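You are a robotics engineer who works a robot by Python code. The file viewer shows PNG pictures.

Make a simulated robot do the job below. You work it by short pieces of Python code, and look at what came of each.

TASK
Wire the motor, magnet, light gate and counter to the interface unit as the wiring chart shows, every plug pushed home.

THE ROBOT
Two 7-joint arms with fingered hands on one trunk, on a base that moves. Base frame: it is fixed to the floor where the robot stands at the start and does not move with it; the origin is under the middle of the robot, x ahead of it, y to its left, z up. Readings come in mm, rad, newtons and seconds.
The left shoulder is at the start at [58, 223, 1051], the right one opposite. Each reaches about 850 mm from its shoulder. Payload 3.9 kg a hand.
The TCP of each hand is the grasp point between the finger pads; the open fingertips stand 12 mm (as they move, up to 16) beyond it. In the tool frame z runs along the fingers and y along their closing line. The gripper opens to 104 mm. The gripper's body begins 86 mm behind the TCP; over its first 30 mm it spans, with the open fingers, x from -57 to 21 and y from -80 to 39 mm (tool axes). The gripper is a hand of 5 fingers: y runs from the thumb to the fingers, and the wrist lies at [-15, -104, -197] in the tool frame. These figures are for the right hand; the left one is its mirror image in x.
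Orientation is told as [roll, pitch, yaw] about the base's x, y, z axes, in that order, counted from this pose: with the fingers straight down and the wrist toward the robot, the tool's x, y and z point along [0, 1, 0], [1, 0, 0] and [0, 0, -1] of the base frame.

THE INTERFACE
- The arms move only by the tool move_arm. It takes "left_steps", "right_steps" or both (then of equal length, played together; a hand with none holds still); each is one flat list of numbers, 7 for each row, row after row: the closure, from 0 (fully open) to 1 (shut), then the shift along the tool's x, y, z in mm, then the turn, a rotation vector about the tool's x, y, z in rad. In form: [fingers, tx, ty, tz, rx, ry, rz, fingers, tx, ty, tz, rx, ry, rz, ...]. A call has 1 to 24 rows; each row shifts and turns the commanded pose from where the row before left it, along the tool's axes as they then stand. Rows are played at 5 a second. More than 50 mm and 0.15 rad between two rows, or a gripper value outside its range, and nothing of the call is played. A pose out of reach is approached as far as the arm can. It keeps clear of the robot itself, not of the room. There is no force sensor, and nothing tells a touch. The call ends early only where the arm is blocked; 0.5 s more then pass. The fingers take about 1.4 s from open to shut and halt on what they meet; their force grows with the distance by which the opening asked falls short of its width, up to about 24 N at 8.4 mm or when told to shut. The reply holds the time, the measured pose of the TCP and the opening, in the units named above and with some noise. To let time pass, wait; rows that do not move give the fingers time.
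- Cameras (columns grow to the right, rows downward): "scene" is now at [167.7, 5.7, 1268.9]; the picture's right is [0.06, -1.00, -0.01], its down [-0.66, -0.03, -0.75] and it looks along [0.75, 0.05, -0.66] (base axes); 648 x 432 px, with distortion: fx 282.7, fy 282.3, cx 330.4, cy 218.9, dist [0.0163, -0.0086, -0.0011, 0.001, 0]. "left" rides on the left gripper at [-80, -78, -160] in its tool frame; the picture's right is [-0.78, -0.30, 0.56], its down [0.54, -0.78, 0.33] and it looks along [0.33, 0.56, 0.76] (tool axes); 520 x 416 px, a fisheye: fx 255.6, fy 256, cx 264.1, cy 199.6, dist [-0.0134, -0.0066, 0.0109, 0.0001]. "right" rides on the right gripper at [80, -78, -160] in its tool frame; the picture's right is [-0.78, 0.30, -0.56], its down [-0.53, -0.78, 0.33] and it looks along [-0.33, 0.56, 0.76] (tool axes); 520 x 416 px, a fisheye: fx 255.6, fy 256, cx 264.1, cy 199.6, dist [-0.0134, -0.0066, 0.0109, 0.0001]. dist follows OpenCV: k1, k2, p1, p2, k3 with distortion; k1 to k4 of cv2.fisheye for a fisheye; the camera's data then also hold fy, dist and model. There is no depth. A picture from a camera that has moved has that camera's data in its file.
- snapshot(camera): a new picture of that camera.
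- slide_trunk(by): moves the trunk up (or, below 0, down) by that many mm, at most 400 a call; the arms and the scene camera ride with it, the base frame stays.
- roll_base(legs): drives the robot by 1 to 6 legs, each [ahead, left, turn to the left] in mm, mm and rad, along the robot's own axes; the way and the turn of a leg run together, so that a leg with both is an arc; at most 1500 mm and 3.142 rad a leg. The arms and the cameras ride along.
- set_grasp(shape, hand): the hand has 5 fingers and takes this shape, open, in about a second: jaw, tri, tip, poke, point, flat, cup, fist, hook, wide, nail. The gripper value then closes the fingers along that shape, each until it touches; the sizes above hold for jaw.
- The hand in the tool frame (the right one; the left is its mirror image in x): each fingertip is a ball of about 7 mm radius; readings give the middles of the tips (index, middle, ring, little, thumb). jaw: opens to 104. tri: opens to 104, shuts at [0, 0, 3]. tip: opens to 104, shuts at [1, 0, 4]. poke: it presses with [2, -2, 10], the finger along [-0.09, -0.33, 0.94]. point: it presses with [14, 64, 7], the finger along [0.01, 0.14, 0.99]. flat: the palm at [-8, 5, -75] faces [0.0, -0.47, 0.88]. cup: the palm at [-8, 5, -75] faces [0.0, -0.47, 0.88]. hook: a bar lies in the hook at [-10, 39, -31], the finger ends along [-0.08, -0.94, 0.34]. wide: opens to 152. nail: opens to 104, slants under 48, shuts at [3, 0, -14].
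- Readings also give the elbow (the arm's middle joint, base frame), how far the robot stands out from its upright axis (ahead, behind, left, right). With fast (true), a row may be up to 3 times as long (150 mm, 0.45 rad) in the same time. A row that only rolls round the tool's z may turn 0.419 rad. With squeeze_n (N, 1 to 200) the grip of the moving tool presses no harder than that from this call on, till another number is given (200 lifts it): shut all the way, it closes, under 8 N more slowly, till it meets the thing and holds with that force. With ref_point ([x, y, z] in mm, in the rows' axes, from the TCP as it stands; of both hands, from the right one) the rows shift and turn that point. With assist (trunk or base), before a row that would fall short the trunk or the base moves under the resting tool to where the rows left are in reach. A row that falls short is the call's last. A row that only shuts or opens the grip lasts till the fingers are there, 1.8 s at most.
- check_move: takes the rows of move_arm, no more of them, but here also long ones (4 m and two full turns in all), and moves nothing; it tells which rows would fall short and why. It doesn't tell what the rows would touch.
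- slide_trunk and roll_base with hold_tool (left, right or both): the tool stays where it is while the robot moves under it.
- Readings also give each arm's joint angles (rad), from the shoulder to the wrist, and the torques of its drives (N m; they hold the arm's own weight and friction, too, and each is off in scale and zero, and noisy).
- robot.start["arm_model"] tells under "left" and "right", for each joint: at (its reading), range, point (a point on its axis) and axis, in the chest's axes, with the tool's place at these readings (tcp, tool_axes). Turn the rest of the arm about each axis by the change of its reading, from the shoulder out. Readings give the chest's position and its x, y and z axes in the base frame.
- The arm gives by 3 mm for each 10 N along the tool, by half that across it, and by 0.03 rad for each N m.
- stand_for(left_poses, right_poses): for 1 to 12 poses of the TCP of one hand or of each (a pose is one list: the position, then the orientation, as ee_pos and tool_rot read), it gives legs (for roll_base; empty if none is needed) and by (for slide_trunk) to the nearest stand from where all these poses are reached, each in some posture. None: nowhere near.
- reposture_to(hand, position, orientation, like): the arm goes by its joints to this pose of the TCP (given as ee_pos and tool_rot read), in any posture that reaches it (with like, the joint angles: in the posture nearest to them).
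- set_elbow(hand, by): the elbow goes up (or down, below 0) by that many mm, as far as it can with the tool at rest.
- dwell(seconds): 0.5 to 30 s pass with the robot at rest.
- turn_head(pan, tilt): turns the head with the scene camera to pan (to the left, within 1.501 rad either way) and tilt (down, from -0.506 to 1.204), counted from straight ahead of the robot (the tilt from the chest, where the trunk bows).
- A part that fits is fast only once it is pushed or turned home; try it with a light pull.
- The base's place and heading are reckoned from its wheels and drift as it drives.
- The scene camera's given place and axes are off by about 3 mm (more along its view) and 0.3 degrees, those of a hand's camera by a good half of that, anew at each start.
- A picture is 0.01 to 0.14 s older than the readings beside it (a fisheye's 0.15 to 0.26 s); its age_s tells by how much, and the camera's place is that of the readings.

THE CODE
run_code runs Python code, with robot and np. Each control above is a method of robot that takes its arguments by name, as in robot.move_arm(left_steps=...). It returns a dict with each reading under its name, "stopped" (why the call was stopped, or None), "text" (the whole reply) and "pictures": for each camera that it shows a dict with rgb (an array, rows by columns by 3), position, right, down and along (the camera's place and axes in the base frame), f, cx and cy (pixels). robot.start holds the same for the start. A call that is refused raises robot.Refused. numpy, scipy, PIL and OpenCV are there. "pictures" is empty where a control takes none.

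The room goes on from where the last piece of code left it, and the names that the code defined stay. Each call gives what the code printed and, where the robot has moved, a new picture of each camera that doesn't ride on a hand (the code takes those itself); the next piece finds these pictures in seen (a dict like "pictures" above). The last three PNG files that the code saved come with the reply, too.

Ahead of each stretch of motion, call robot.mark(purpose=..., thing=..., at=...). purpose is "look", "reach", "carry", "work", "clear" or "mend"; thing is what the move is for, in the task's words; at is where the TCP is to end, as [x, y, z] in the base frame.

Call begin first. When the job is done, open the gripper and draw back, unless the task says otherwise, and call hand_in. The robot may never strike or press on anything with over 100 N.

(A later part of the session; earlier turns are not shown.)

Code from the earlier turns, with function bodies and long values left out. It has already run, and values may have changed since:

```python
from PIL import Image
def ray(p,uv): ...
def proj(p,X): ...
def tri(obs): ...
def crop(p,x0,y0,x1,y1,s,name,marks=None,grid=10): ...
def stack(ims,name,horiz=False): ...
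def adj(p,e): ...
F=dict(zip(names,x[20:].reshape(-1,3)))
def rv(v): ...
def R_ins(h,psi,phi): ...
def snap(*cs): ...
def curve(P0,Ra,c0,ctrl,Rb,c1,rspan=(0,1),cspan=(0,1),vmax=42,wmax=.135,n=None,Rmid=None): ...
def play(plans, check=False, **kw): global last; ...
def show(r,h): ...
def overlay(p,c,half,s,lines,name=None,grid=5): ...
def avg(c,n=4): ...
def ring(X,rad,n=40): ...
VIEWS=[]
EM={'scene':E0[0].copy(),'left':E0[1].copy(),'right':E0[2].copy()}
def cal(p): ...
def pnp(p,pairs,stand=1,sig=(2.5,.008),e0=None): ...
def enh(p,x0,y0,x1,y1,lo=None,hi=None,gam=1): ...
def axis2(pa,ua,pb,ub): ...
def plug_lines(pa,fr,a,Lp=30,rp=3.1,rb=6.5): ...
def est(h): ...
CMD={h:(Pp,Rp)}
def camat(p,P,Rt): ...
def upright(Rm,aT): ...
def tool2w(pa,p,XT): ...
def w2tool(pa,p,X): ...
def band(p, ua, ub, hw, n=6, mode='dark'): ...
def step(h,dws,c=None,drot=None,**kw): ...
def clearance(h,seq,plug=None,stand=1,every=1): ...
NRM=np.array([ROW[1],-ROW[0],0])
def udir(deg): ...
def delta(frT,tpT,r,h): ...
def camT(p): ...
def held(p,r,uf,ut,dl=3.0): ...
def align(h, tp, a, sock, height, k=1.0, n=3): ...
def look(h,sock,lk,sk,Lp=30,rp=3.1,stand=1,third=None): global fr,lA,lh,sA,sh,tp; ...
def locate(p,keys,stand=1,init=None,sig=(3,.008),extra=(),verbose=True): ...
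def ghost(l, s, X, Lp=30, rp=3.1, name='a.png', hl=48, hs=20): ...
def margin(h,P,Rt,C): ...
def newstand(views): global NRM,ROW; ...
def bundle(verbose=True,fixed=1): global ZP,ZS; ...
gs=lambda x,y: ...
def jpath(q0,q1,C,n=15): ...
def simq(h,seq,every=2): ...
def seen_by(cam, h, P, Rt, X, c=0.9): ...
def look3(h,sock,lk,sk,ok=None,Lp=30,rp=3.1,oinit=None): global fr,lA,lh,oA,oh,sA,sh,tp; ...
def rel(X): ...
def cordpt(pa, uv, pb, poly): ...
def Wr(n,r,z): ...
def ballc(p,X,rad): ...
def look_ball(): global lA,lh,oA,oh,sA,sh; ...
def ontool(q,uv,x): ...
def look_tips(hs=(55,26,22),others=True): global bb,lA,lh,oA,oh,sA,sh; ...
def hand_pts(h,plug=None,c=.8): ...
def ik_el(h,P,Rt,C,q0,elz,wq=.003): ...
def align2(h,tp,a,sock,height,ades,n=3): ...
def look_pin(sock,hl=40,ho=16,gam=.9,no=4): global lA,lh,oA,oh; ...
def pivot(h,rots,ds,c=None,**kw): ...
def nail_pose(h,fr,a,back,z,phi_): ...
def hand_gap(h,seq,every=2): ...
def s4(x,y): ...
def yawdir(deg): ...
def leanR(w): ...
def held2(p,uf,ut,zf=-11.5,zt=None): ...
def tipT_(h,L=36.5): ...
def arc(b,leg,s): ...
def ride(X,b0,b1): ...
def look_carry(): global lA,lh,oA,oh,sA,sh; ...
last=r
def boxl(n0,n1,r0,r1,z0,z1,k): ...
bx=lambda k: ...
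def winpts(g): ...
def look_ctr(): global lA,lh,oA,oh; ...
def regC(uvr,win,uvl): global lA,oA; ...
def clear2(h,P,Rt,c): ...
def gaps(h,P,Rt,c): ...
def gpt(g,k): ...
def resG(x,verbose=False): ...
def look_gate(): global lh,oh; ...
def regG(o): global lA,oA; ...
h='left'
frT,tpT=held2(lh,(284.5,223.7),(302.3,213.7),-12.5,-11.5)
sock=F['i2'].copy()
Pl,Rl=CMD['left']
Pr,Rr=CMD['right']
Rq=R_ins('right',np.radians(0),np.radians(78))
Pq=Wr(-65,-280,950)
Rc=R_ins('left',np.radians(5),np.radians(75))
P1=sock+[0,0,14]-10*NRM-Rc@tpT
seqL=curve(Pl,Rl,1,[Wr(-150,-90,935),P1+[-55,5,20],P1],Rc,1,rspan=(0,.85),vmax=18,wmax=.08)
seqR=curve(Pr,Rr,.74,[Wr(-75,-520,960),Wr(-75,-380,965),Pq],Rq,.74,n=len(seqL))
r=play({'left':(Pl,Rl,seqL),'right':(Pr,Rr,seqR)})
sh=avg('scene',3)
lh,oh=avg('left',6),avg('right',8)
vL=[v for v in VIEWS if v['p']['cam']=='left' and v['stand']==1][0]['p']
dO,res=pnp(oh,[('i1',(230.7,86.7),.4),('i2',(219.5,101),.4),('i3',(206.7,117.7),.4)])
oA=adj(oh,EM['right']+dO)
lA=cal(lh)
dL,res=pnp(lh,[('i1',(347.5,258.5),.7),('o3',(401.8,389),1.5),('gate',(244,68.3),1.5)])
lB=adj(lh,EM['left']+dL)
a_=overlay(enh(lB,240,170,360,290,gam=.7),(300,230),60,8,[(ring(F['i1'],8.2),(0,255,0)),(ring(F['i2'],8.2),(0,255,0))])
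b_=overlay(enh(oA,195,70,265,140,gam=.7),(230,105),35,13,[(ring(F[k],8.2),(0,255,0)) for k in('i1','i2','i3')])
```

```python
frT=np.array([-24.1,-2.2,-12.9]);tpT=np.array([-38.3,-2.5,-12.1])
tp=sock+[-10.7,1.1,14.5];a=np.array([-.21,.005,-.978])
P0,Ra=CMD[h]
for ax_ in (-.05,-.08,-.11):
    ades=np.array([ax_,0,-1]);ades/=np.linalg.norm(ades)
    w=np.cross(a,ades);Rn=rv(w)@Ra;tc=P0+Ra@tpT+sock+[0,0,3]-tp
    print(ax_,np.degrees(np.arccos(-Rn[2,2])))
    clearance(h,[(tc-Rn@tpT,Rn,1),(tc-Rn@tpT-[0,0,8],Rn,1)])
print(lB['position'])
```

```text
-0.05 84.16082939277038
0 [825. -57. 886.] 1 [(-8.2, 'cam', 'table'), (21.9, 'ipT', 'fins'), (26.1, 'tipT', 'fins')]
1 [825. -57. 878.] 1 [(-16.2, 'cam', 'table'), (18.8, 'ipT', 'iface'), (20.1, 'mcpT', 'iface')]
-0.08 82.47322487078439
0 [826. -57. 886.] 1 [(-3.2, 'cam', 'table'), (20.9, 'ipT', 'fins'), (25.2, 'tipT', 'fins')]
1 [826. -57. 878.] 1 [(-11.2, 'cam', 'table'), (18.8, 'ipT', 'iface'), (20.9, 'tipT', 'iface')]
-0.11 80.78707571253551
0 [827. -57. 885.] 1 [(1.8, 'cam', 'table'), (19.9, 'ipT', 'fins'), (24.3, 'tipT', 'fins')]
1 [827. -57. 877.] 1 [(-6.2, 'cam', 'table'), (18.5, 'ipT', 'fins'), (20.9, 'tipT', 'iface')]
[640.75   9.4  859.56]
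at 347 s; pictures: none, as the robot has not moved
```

```python
ades=np.array([-.16,0,-1]);ades/=np.linalg.norm(ades)
robot.mark(purpose='carry',thing='yellow plug to IN 2',at=[float(x) for x in (830,-56.5,884)])
r=align2(h,tp,a,sock,2.5,ades)
def look_i2():
    global lh,oh
    snap(h);lh,oh=avg(h,5),avg('right',8)
    a_=crop(enh(lh,240,170,360,290,gam=.7),240,170,360,290,8,None,grid=5)
    b_=crop(enh(oh,200,75,255,130,gam=.8),200,75,255,130,17,None,grid=5)
    stack([a_,b_],'a.png',True)
look_i2()
```

```text
0 [829. -57. 884.] 1.0 [(9.7, 'cam', 'table'), (18.1, 'ipT', 'fins'), (22.7, 'tipT', 'fins')]
1 [829. -57. 871.] 1 [(-2.8, 'cam', 'table'), (13.8, 'ipT', 'iface'), (15.8, 'tipT', 'iface')]
t 347.8 left pos [828.8, -56.7, 884.2] rot [1.356, -0.011, -1.479] w 8.8 tips [-3.3, 10.5, -14.0] [-3.2, -13.5, -14.8] 
 q [1.452, 0.86, -1.546, 1.756, -0.154, -0.333, 0.127] tau [12.6, 1.88, 4.85, 0.8, -0.32, -0.17, -0.09] el [427.9, 253.1, 993.8] chest [173.7, -207.2, 1061.0]
at 348 s; pictures: scene, a.png
```

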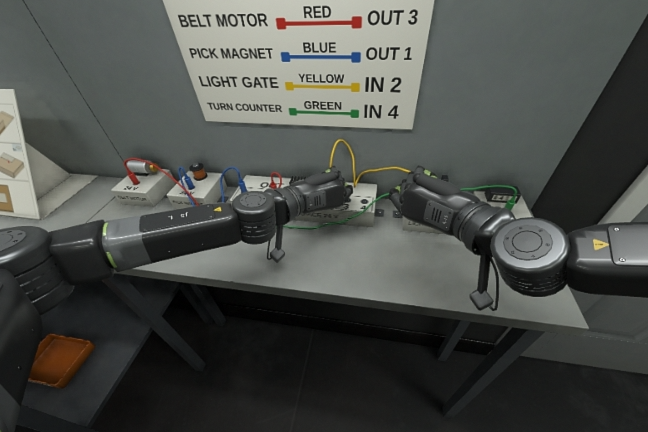

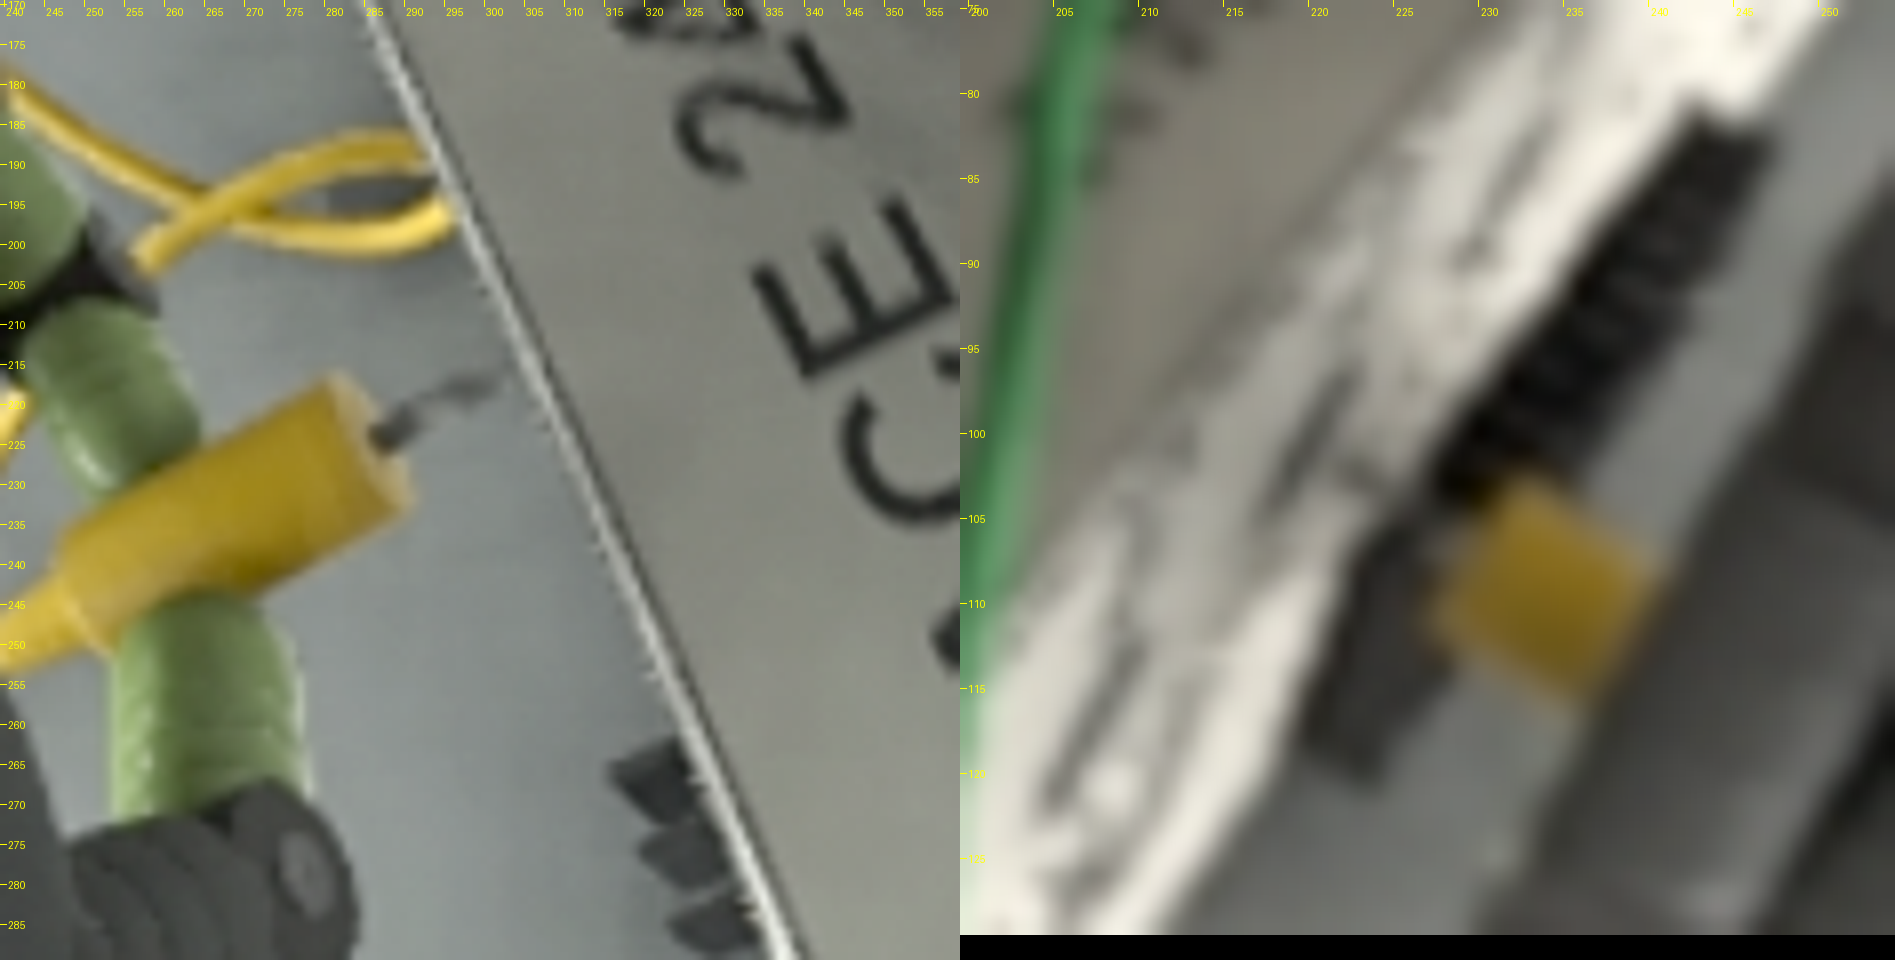

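```python
lB0=lB
oA=adj(oh,EM['right']+dO);lB=adj(lh,EM['left']+dL)
print(proj(oA,[F['i1'],F['i2'],F['i3']]))
# fin corner from earlier view at NRM 35
d=ray(lB0,(328.3,259.5));t=(35-(lB0['position']-F['o4'])@NRM)/(d@NRM);Xf=lB0['position']+t*d;print(rel(Xf),proj(lB,Xf))
print(proj(lB,[F['o3'],F['gate'],F['o3']+[0,0,20],F['gate']+[0,0,20]]))
tp,r1=tri([(lB,(303,215)),(oA,(221.7,102))]);fr,r2=tri([(lB,(285.7,224.7)),(oA,(230.3,108))])
a=(tp-fr)/np.linalg.norm(tp-fr)
print('tip',tp-sock,r1,'front',fr-sock,r2,'a',a,np.linalg.norm(tp-fr))
print('by tool',tool2w(lB,lh,tpT)-sock)
l1=[(np.array([F['o3'],F['o3']+[0,0,30]]),(0,255,0)),(ring(F['o3']+[0,0,10],5.7),(0,255,0)),(ring(F['gate']+[0,0,10],5.7),(0,255,0))]
c=proj(lB,F['o3']+[0,0,12])[0];c2=proj(lB,F['gate']+[0,0,12])[0];print(c,c2)
stack([overlay(lB,c,30,12,l1),overlay(lB,c2,20,18,l1)],'a.png',True)
```

```text
[[231.32  86.4 ]
 [219.89 100.8 ]
 [206.96 117.89]]
[ 35.   -69.57 858.56] [[315.1  262.24]]
[[384.52 401.92]
 [234.37  65.18]
 [352.04 413.65]
 [220.38  73.05]]
tip [1.07 0.67 3.02] [array([ 0.2, -0.1]), array([0.1, 0.1])] front [ 3.77  0.55 17.19] [array([-0.2,  0.1]), array([-0.1, -0. ])] a [-0.19  0.01 -0.98] 14.42398784412561
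by tool [-1.71  1.81  2.86]
[365.02 409.27] [225.94  69.87]
at 348 s; pictures: a.png
```

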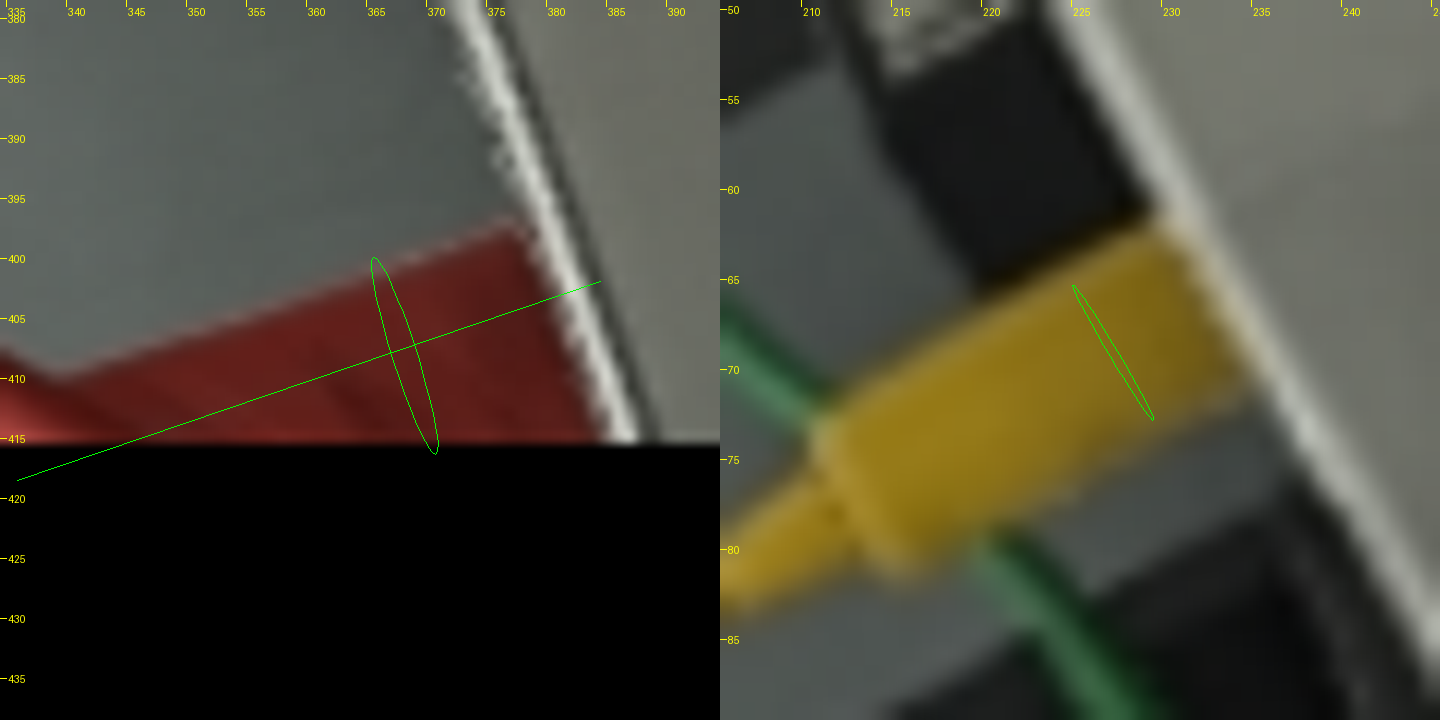

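```python
oh=avg('right',14);oA=adj(oh,EM['right']+dO)
fT,tT=tool2w(lB,lh,frT),tool2w(lB,lh,tpT)
print(proj(oA,[fT,tT]),proj(oA,[fr,tp]),oA['position'])
def pl(f,t,col): return [(l if not isinstance(l,tuple) else l[0],col) for l in plug_lines(oA,f,(t-f)/np.linalg.norm(t-f),14,2)]
q=enh(oA,212,92,246,124,gam=.9)
stack([overlay(q,(228,107),16,29,[],grid=2),overlay(q,(228,107),16,29,pl(fT,tT,(255,0,255))+pl(fr,tp,(0,255,255))+[(ring(sock,8.2),(0,255,0))],grid=2)],'a.png',True)
```

```text
[[231.08 105.75]
 [222.59 100.14]] [[230.19 107.98]
 [221.8  102.05]] [ 578.71 -324.85  905.69]
at 348 s; pictures: a.png
```

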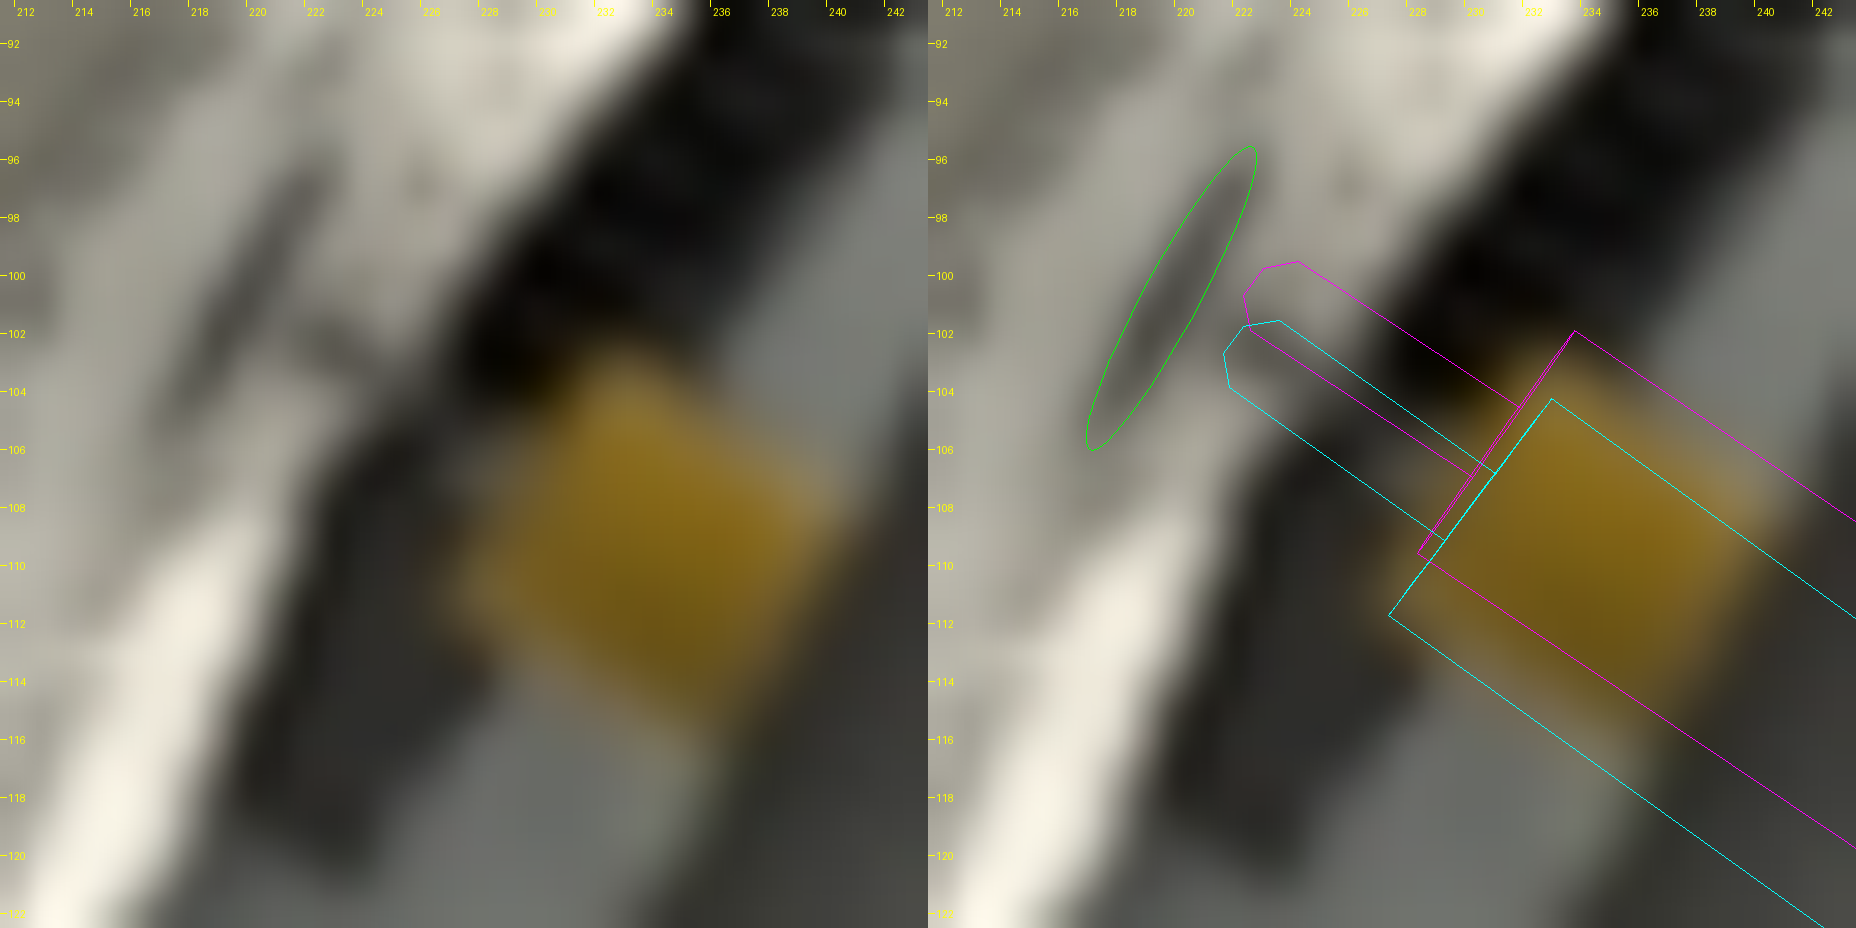

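```python
r_free=last
robot.mark(purpose='work',thing='yellow plug into IN 2',at=[float(x) for x in CMD[h][0]+[-7,-1,-17]])
r=step(h,[[0,-.9,-2],[0,0,-2.5],[-.3,0,-2.5]])
look_i2()
```

```text
moved [-0.5 -0.1 -4.6] asked [-0.3 -0.9 -7. ] lag [-0.48  0.66  2.66] F [ 0.25 -0.55 -2.59]
t 349.0 left pos [828.3, -56.8, 879.6] rot [1.356, -0.011, -1.479] w 8.9 tips [-3.3, 10.5, -14.0] [-2.0, -14.4, -13.9] 
 q [1.429, 0.855, -1.532, 1.751, -0.171, -0.335, 0.129] tau [11.85, 2.05, 3.59, 0.55, 0.04, -0.02, -0.04] el [429.0, 252.1, 986.4] chest [173.4, -207.3, 1061.1]
at 349 s; pictures: scene, a.png
```

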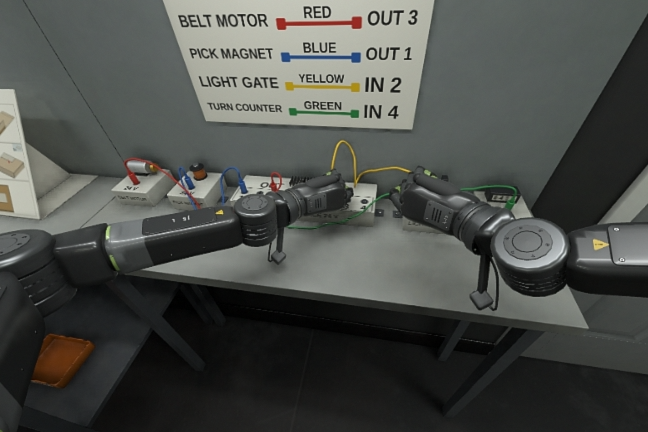

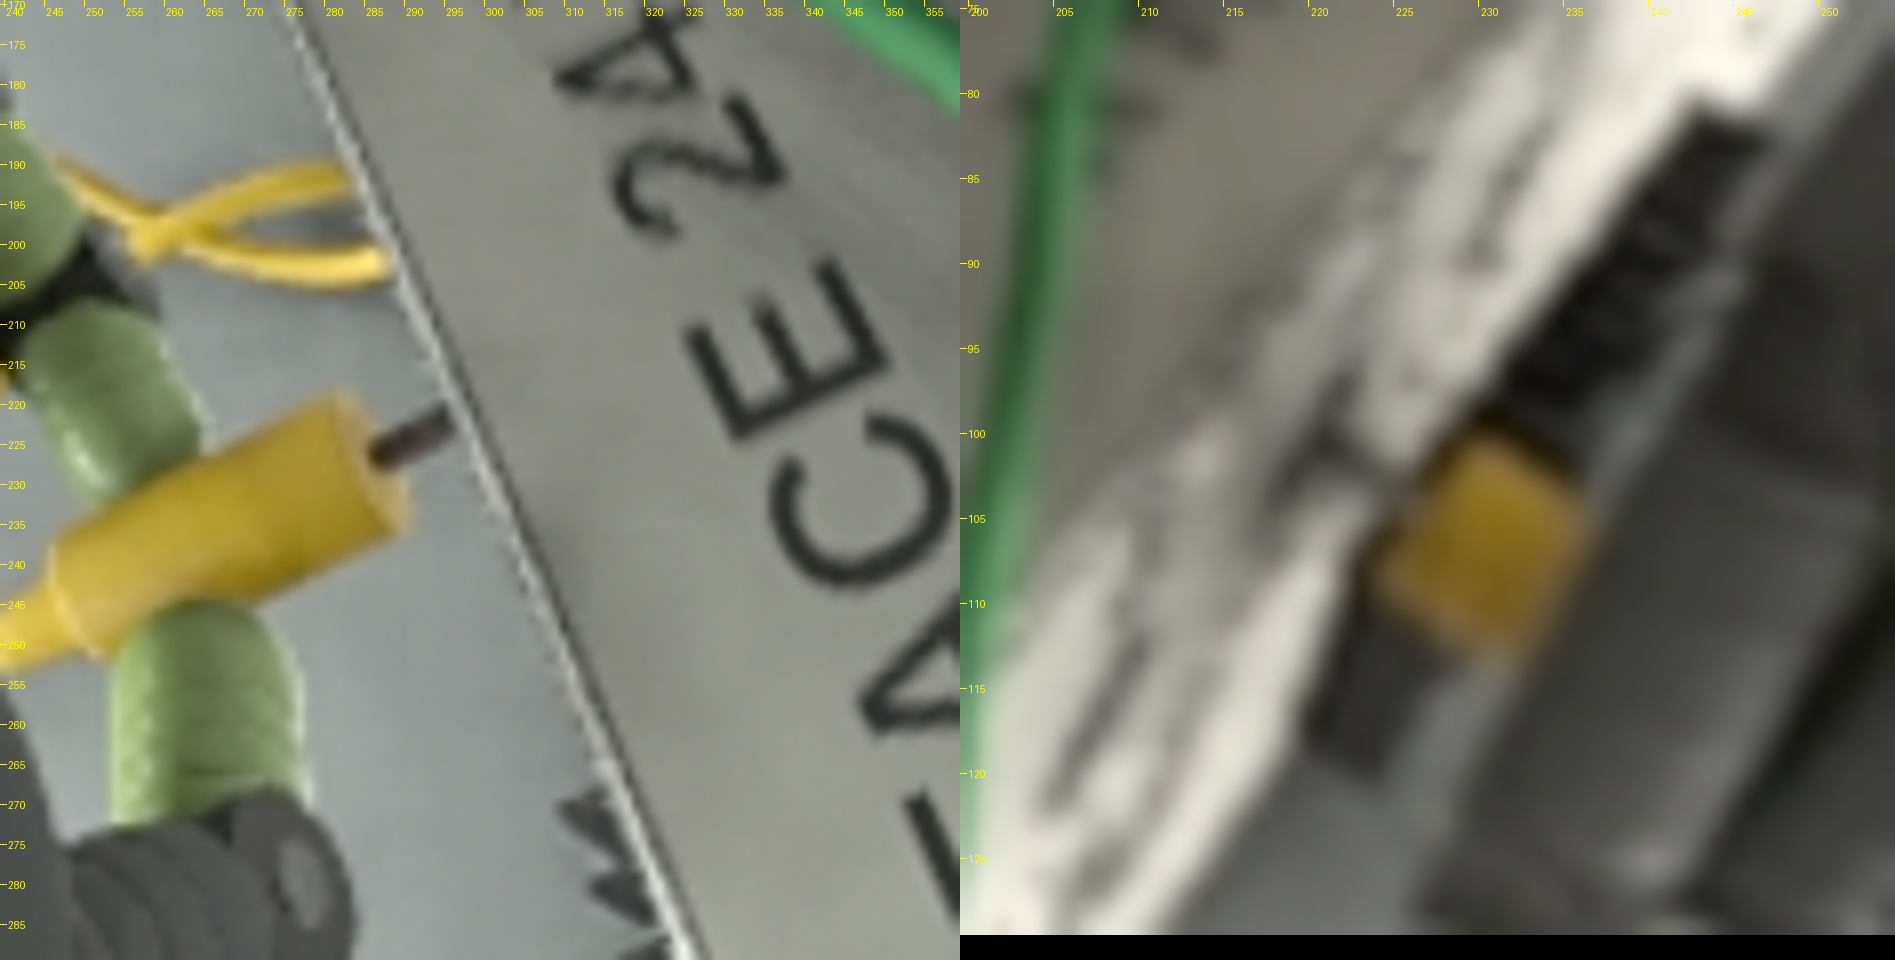

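```python
oA=adj(oh,EM['right']+dO);lB=adj(lh,EM['left']+dL)
fr,r2=tri([(lB,(285.5,226.7)),(oA,(226.2,104.2))]);print('front',fr-sock,r2)
p1,p2=axis2(lB,[(285.5,226.7),(249.5,244.5)],oA,[(226.2,104.2),(234,109.5)]);a=(p1-p2)/np.linalg.norm(p1-p2);print(p1-sock,p2-sock,a,'tip',p1+14*a-sock)
print('pinch',tool2w(lB,lh,np.array([-2.6,-1.9,-14.3]))-sock)
print(proj(lB,[F['o3'],F['gate'],F['gate']+[0,0,10]]))
l1=[(np.array([F['o3'],F['o3']+[0,0,30]]),(0,255,0)),(ring(F['o3']+[0,0,20],5.7),(0,255,0)),(ring(F['gate']+[0,0,15],5.7),(0,255,0))]
c=proj(lB,F['o3']+[0,0,12])[0];c2=proj(lB,F['gate']+[0,0,12])[0];print(c,c2)
stack([overlay(lB,c,30,12,l1),overlay(lB,c2,20,18,l1)],'a.png',True)
```

```text
front [ 0.71  0.41 11.78] [array([ 0.3, -0.2]), array([0.1, 0.1])]
[ 0.83  0.4  12.  ] [ 5.01 -0.53 41.74] [-0.14  0.03 -0.99] tip [-1.11  0.83 -1.85]
pinch [ 3.18 -0.27 32.92]
[[377.1  407.72]
 [231.06  68.32]
 [224.02  72.26]]
[357.71 414.63] [222.62  73.06]
at 349 s; pictures: a.png
```

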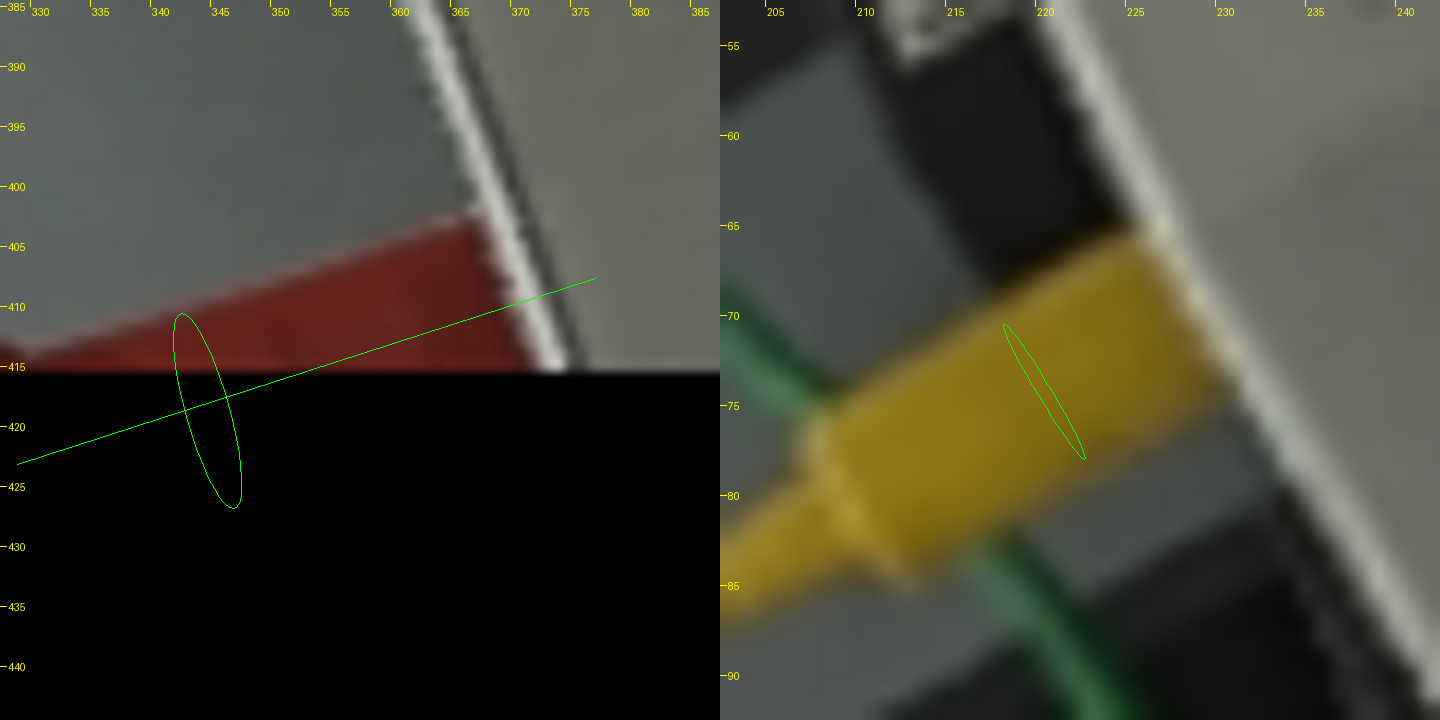

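```python
r=pivot(h,[[0,0,0],[0,-.01,0],[0,-.03,0],[0,-.03,0],[0,-.03,0]],[[-1.5,.2,-.5],[-1.5,.2,-.7],[-.8,.1,-.8],[0,0,-.7],[0,0,-.5]])
def look_i2():
    global lh,oh
    snap(h);lh,oh=avg(h,5),avg('right',10)
    a_=crop(enh(lh,240,170,360,290,gam=.7),240,170,360,290,8,None,grid=5)
    b_=crop(enh(oh,205,82,245,122,gam=.8),205,82,245,122,23,None,grid=2)
    stack([a_,b_],'a.png',True)
look_i2()
```

```text
moved [-4.6  1.6 -3.4] lag [-1.24  1.78  3.79] F [ 2.76 -1.29 -4.6 ]
t 350.5 left pos [823.7, -55.2, 876.2] rot [1.257, -0.005, -1.479] w 8.1 tips [-3.3, 10.5, -14.0] [-2.8, -13.5, -15.1] 
 q [1.566, 0.857, -1.67, 1.756, 0.017, -0.328, 0.101] tau [11.15, 1.22, 3.12, 0.17, 0.19, -0.2, -0.04] el [433.3, 250.5, 1013.0] chest [173.3, -207.5, 1061.1]
at 351 s; pictures: scene, a.png
```

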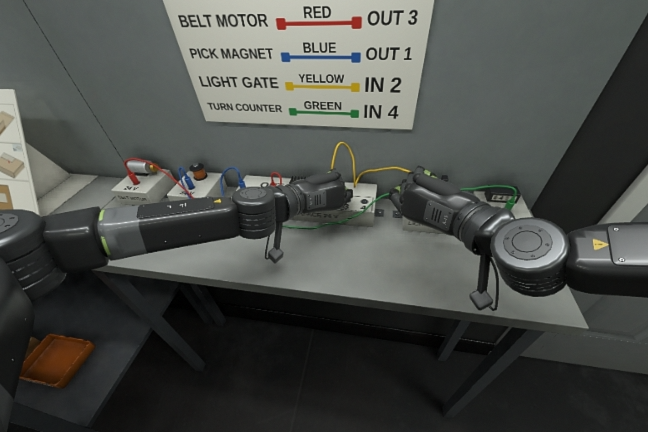

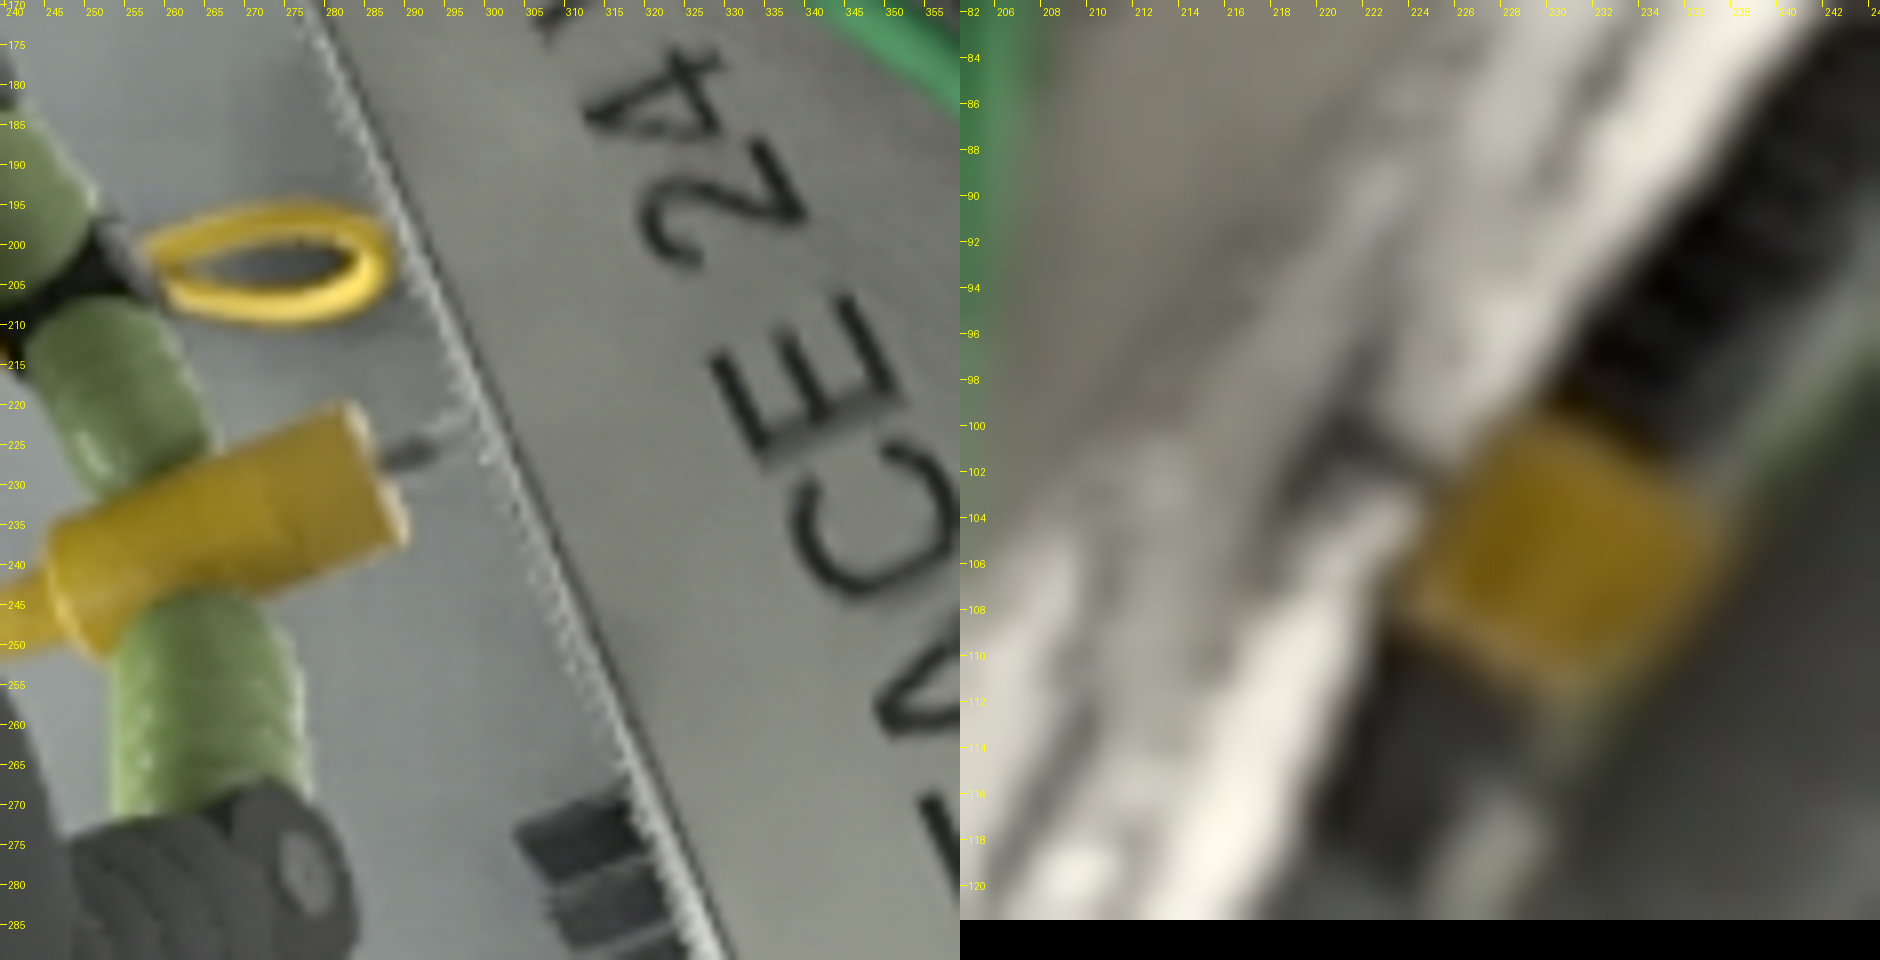

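```python
oA=adj(oh,EM['right']+dO);lB=adj(lh,EM['left']+dL)
print(proj(oA,[sock,sock+[0,0,10],sock+[0,0,20]]),proj(lB,[sock,sock+[0,0,10],sock+[0,0,40]]))
fr,r2=tri([(lB,(286.3,228.5)),(oA,(226.2,103.7))]);print('front',fr-sock,r2)
p1,p2=axis2(lB,[(286.3,228.5),(249,243.3)],oA,[(226.2,103.7),(234.5,108)]);a=(p1-p2)/np.linalg.norm(p1-p2);print(p1-sock,p2-sock,a,'tip',p1+14*a-sock)
print('pinch',tool2w(lB,lh,np.array([-2.6,-1.9,-14.3]))-sock)
l1=[(np.array([F['o3'],F['o3']+[0,0,30]]),(0,255,0)),(ring(F['o3']+[0,0,20],5.7),(0,255,0)),(ring(F['gate']+[0,0,15],5.7),(0,255,0))]
c=proj(lB,F['o3']+[0,0,12])[0];c2=proj(lB,F['gate']+[0,0,12])[0];print(c,c2)
l2=[(np.array([sock,sock+[0,0,45]]),(0,255,0)),(ring(sock,8.2),(0,255,0)),(ring(sock+[0,0,11],5.7),(0,255,0)),(ring(sock+[0,0,20],5.7),(0,255,0))]
stack([overlay(lB,c2,20,12,l1),overlay(enh(lB,240,190,320,270,gam=.7),(277,232),36,10,l2),overlay(enh(oA,205,82,245,122),(226,103),14,24,l2)],'a.png',True)
```

```text
[[218.92 100.46]
 [225.27 103.63]
 [231.65 106.85]] [[299.09 222.04]
 [286.01 227.71]
 [247.34 243.99]]
front [ 0.06  0.69 10.57] [array([-0.7,  0.4]), array([-0.4, -0.1])]
[-0.07  0.64 10.02] [-0.24  0.08 38.63] [ 0.01  0.02 -1.  ] tip [ 0.02  0.92 -3.98]
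pinch [-1.09  0.63 30.37]
[353.56 411.09] [222.56  77.31]
at 351 s; pictures: a.png
```

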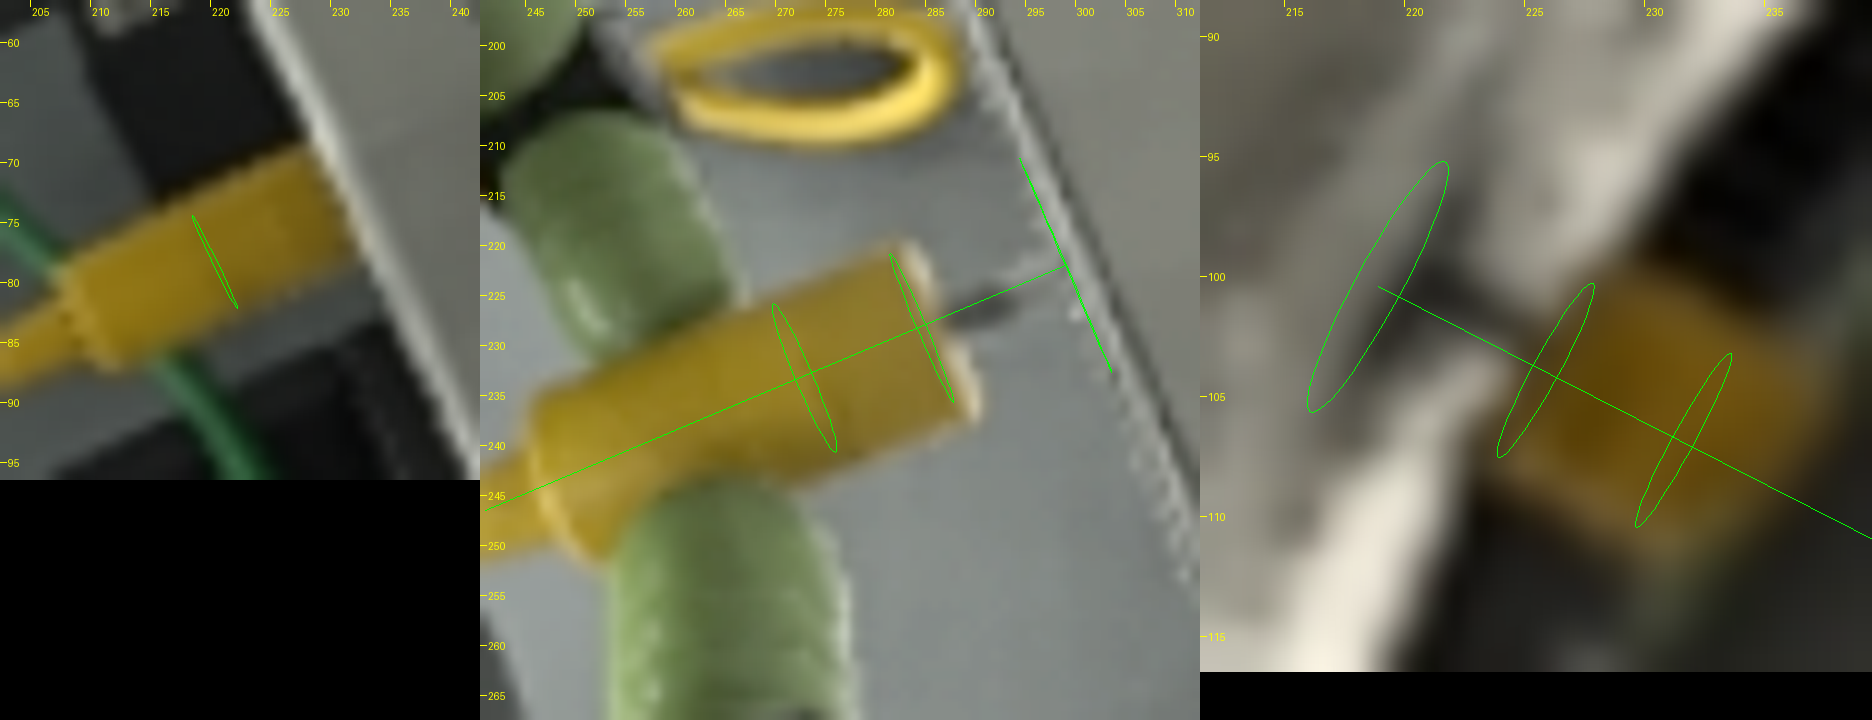

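```python
r=step(h,[[0,0,0],[0,0,-1.5],[0,-.1,-3],[0,-.1,-3],[0,-.1,-3]],c=1,squeeze_n=200)
look_i2()
lB=adj(lh,EM['left']+dL);print('pinch',tool2w(lB,lh,np.array([-2.6,-1.9,-14.3]))-sock)
```

```text
moved [ 0.5 -2.4 -6.5] asked [  0.   -0.3 -10.5] lag [-0.74 -0.32  7.79] F [  1.54  -0.8  -11.73]
t 352.0 left pos [824.2, -57.6, 869.7] rot [1.261, -0.007, -1.479] w 8.2 tips [-3.3, 10.5, -14.0] [-0.9, -12.3, -15.6] 
 q [1.536, 0.852, -1.649, 1.742, -0.007, -0.323, 0.105] tau [6.33, 1.62, -0.45, -0.12, 0.96, -0.26, 0.18] el [432.7, 251.8, 1006.5] chest [172.1, -206.3, 1060.6]
pinch [-1.37 -0.16 25.09]
at 352 s; pictures: scene, a.png
```

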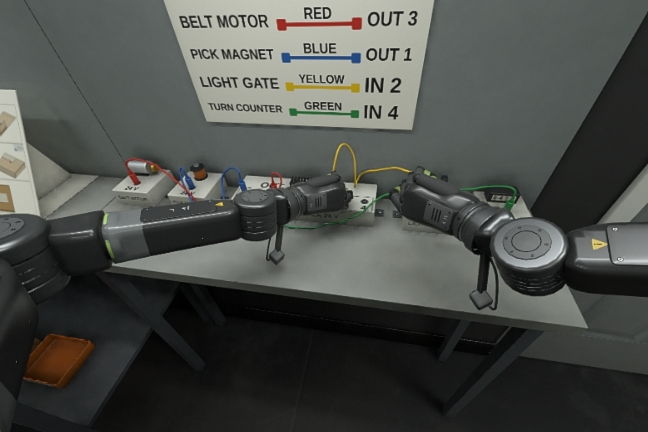

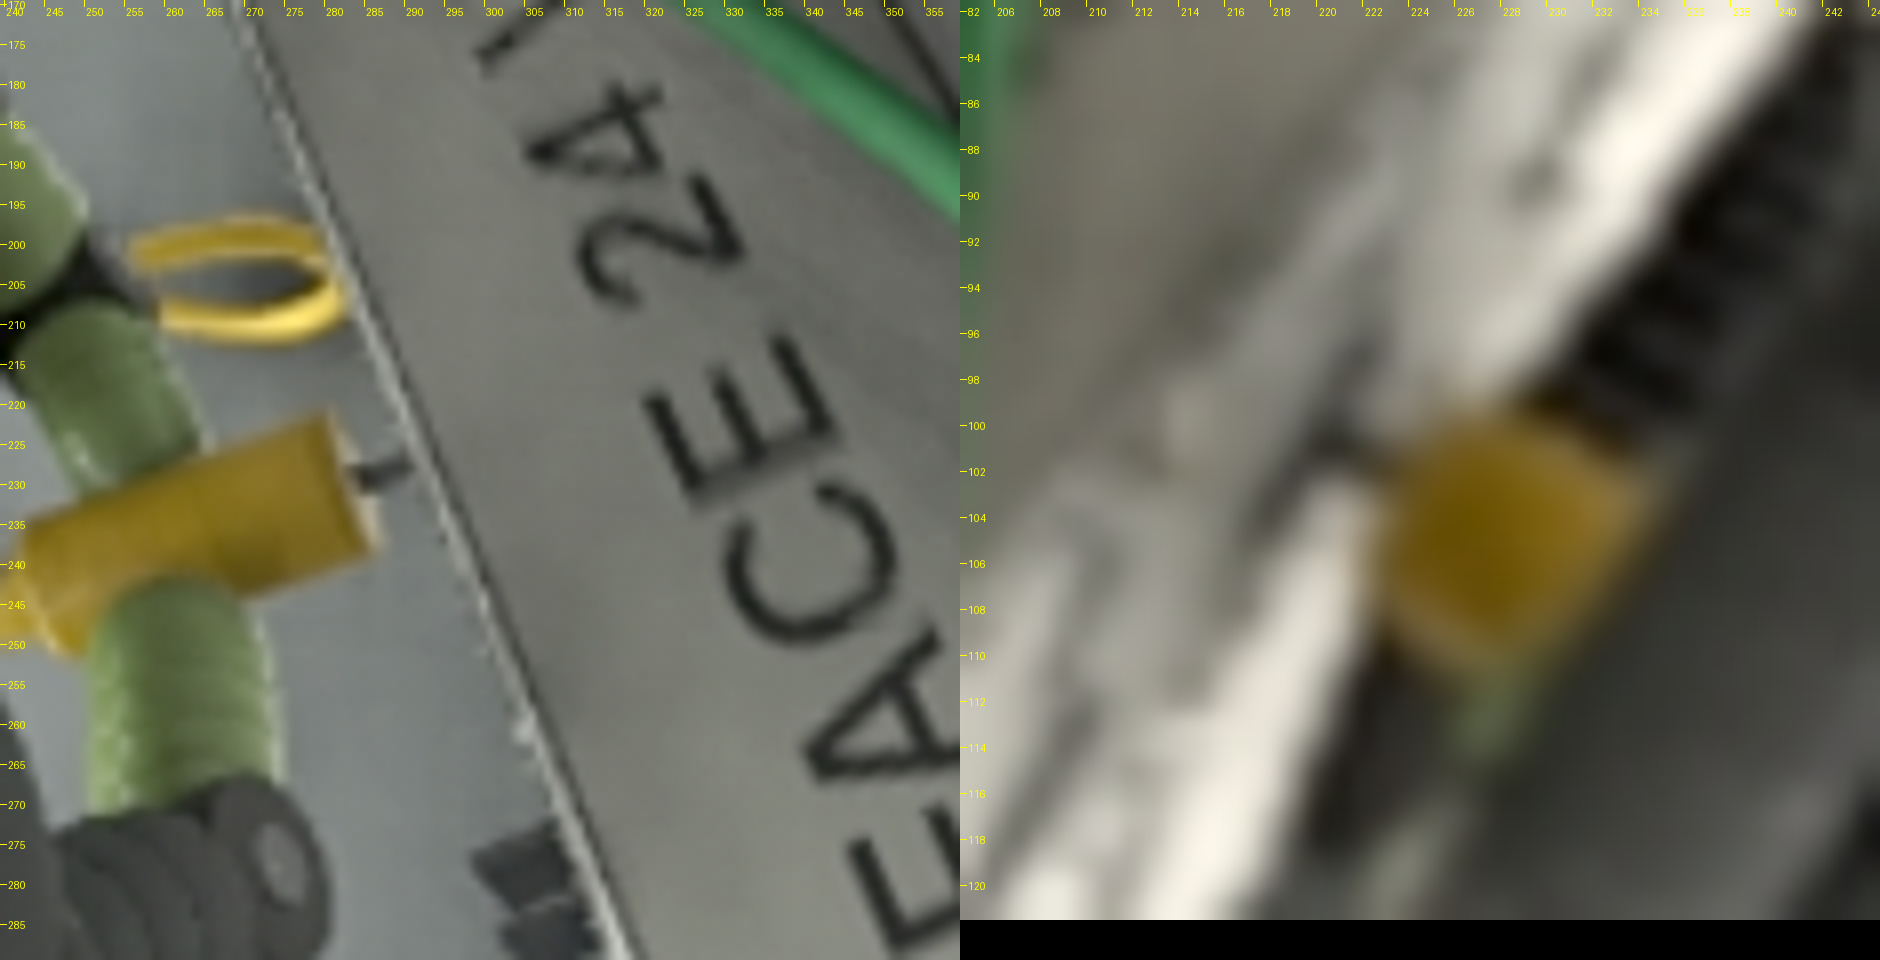

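```python
def i2m(lf,lr,rf,rr):
    global oA,lB
    oA=adj(oh,EM['right']+dO);lB=adj(lh,EM['left']+dL)
    fr,r2=tri([(lB,lf),(oA,rf)]);print('front',fr-sock,r2)
    p1,p2=axis2(lB,[lf,lr],oA,[rf,rr]);a=(p1-p2)/np.linalg.norm(p1-p2);print(p1-sock,p2-sock,a,'tip',p1+14*a-sock)
    c2=proj(lB,F['gate']+[0,0,12])[0]
    l1=[(ring(F['gate']+[0,0,15],5.7),(0,255,0))]
    l2=[(np.array([sock,sock+[0,0,45]]),(0,255,0)),(ring(sock,8.2),(0,255,0)),(ring(sock+[0,0,fr[2]-sock[2]],5.7),(0,255,0)),(ring(sock+[0,0,18],5.7),(0,255,0))]
    stack([overlay(lB,c2,20,12,l1),overlay(enh(lB,230,190,320,270,gam=.7),(268,235),36,10,l2),overlay(enh(oA,205,82,245,122),(225,103),14,24,l2)],'a.png',True)
i2m((283,230),(245.3,243.6),(223.5,103),(231.5,107))
```

```text
front [-0.08 -0.19  7.4 ] [array([-0.1,  0.1]), array([-0.1, -0. ])]
[-0.1 -0.2  7.3] [-1.19 -1.29 35.86] [ 0.04  0.04 -1.  ] tip [ 0.43  0.33 -6.68]
at 352 s; pictures: a.png
```

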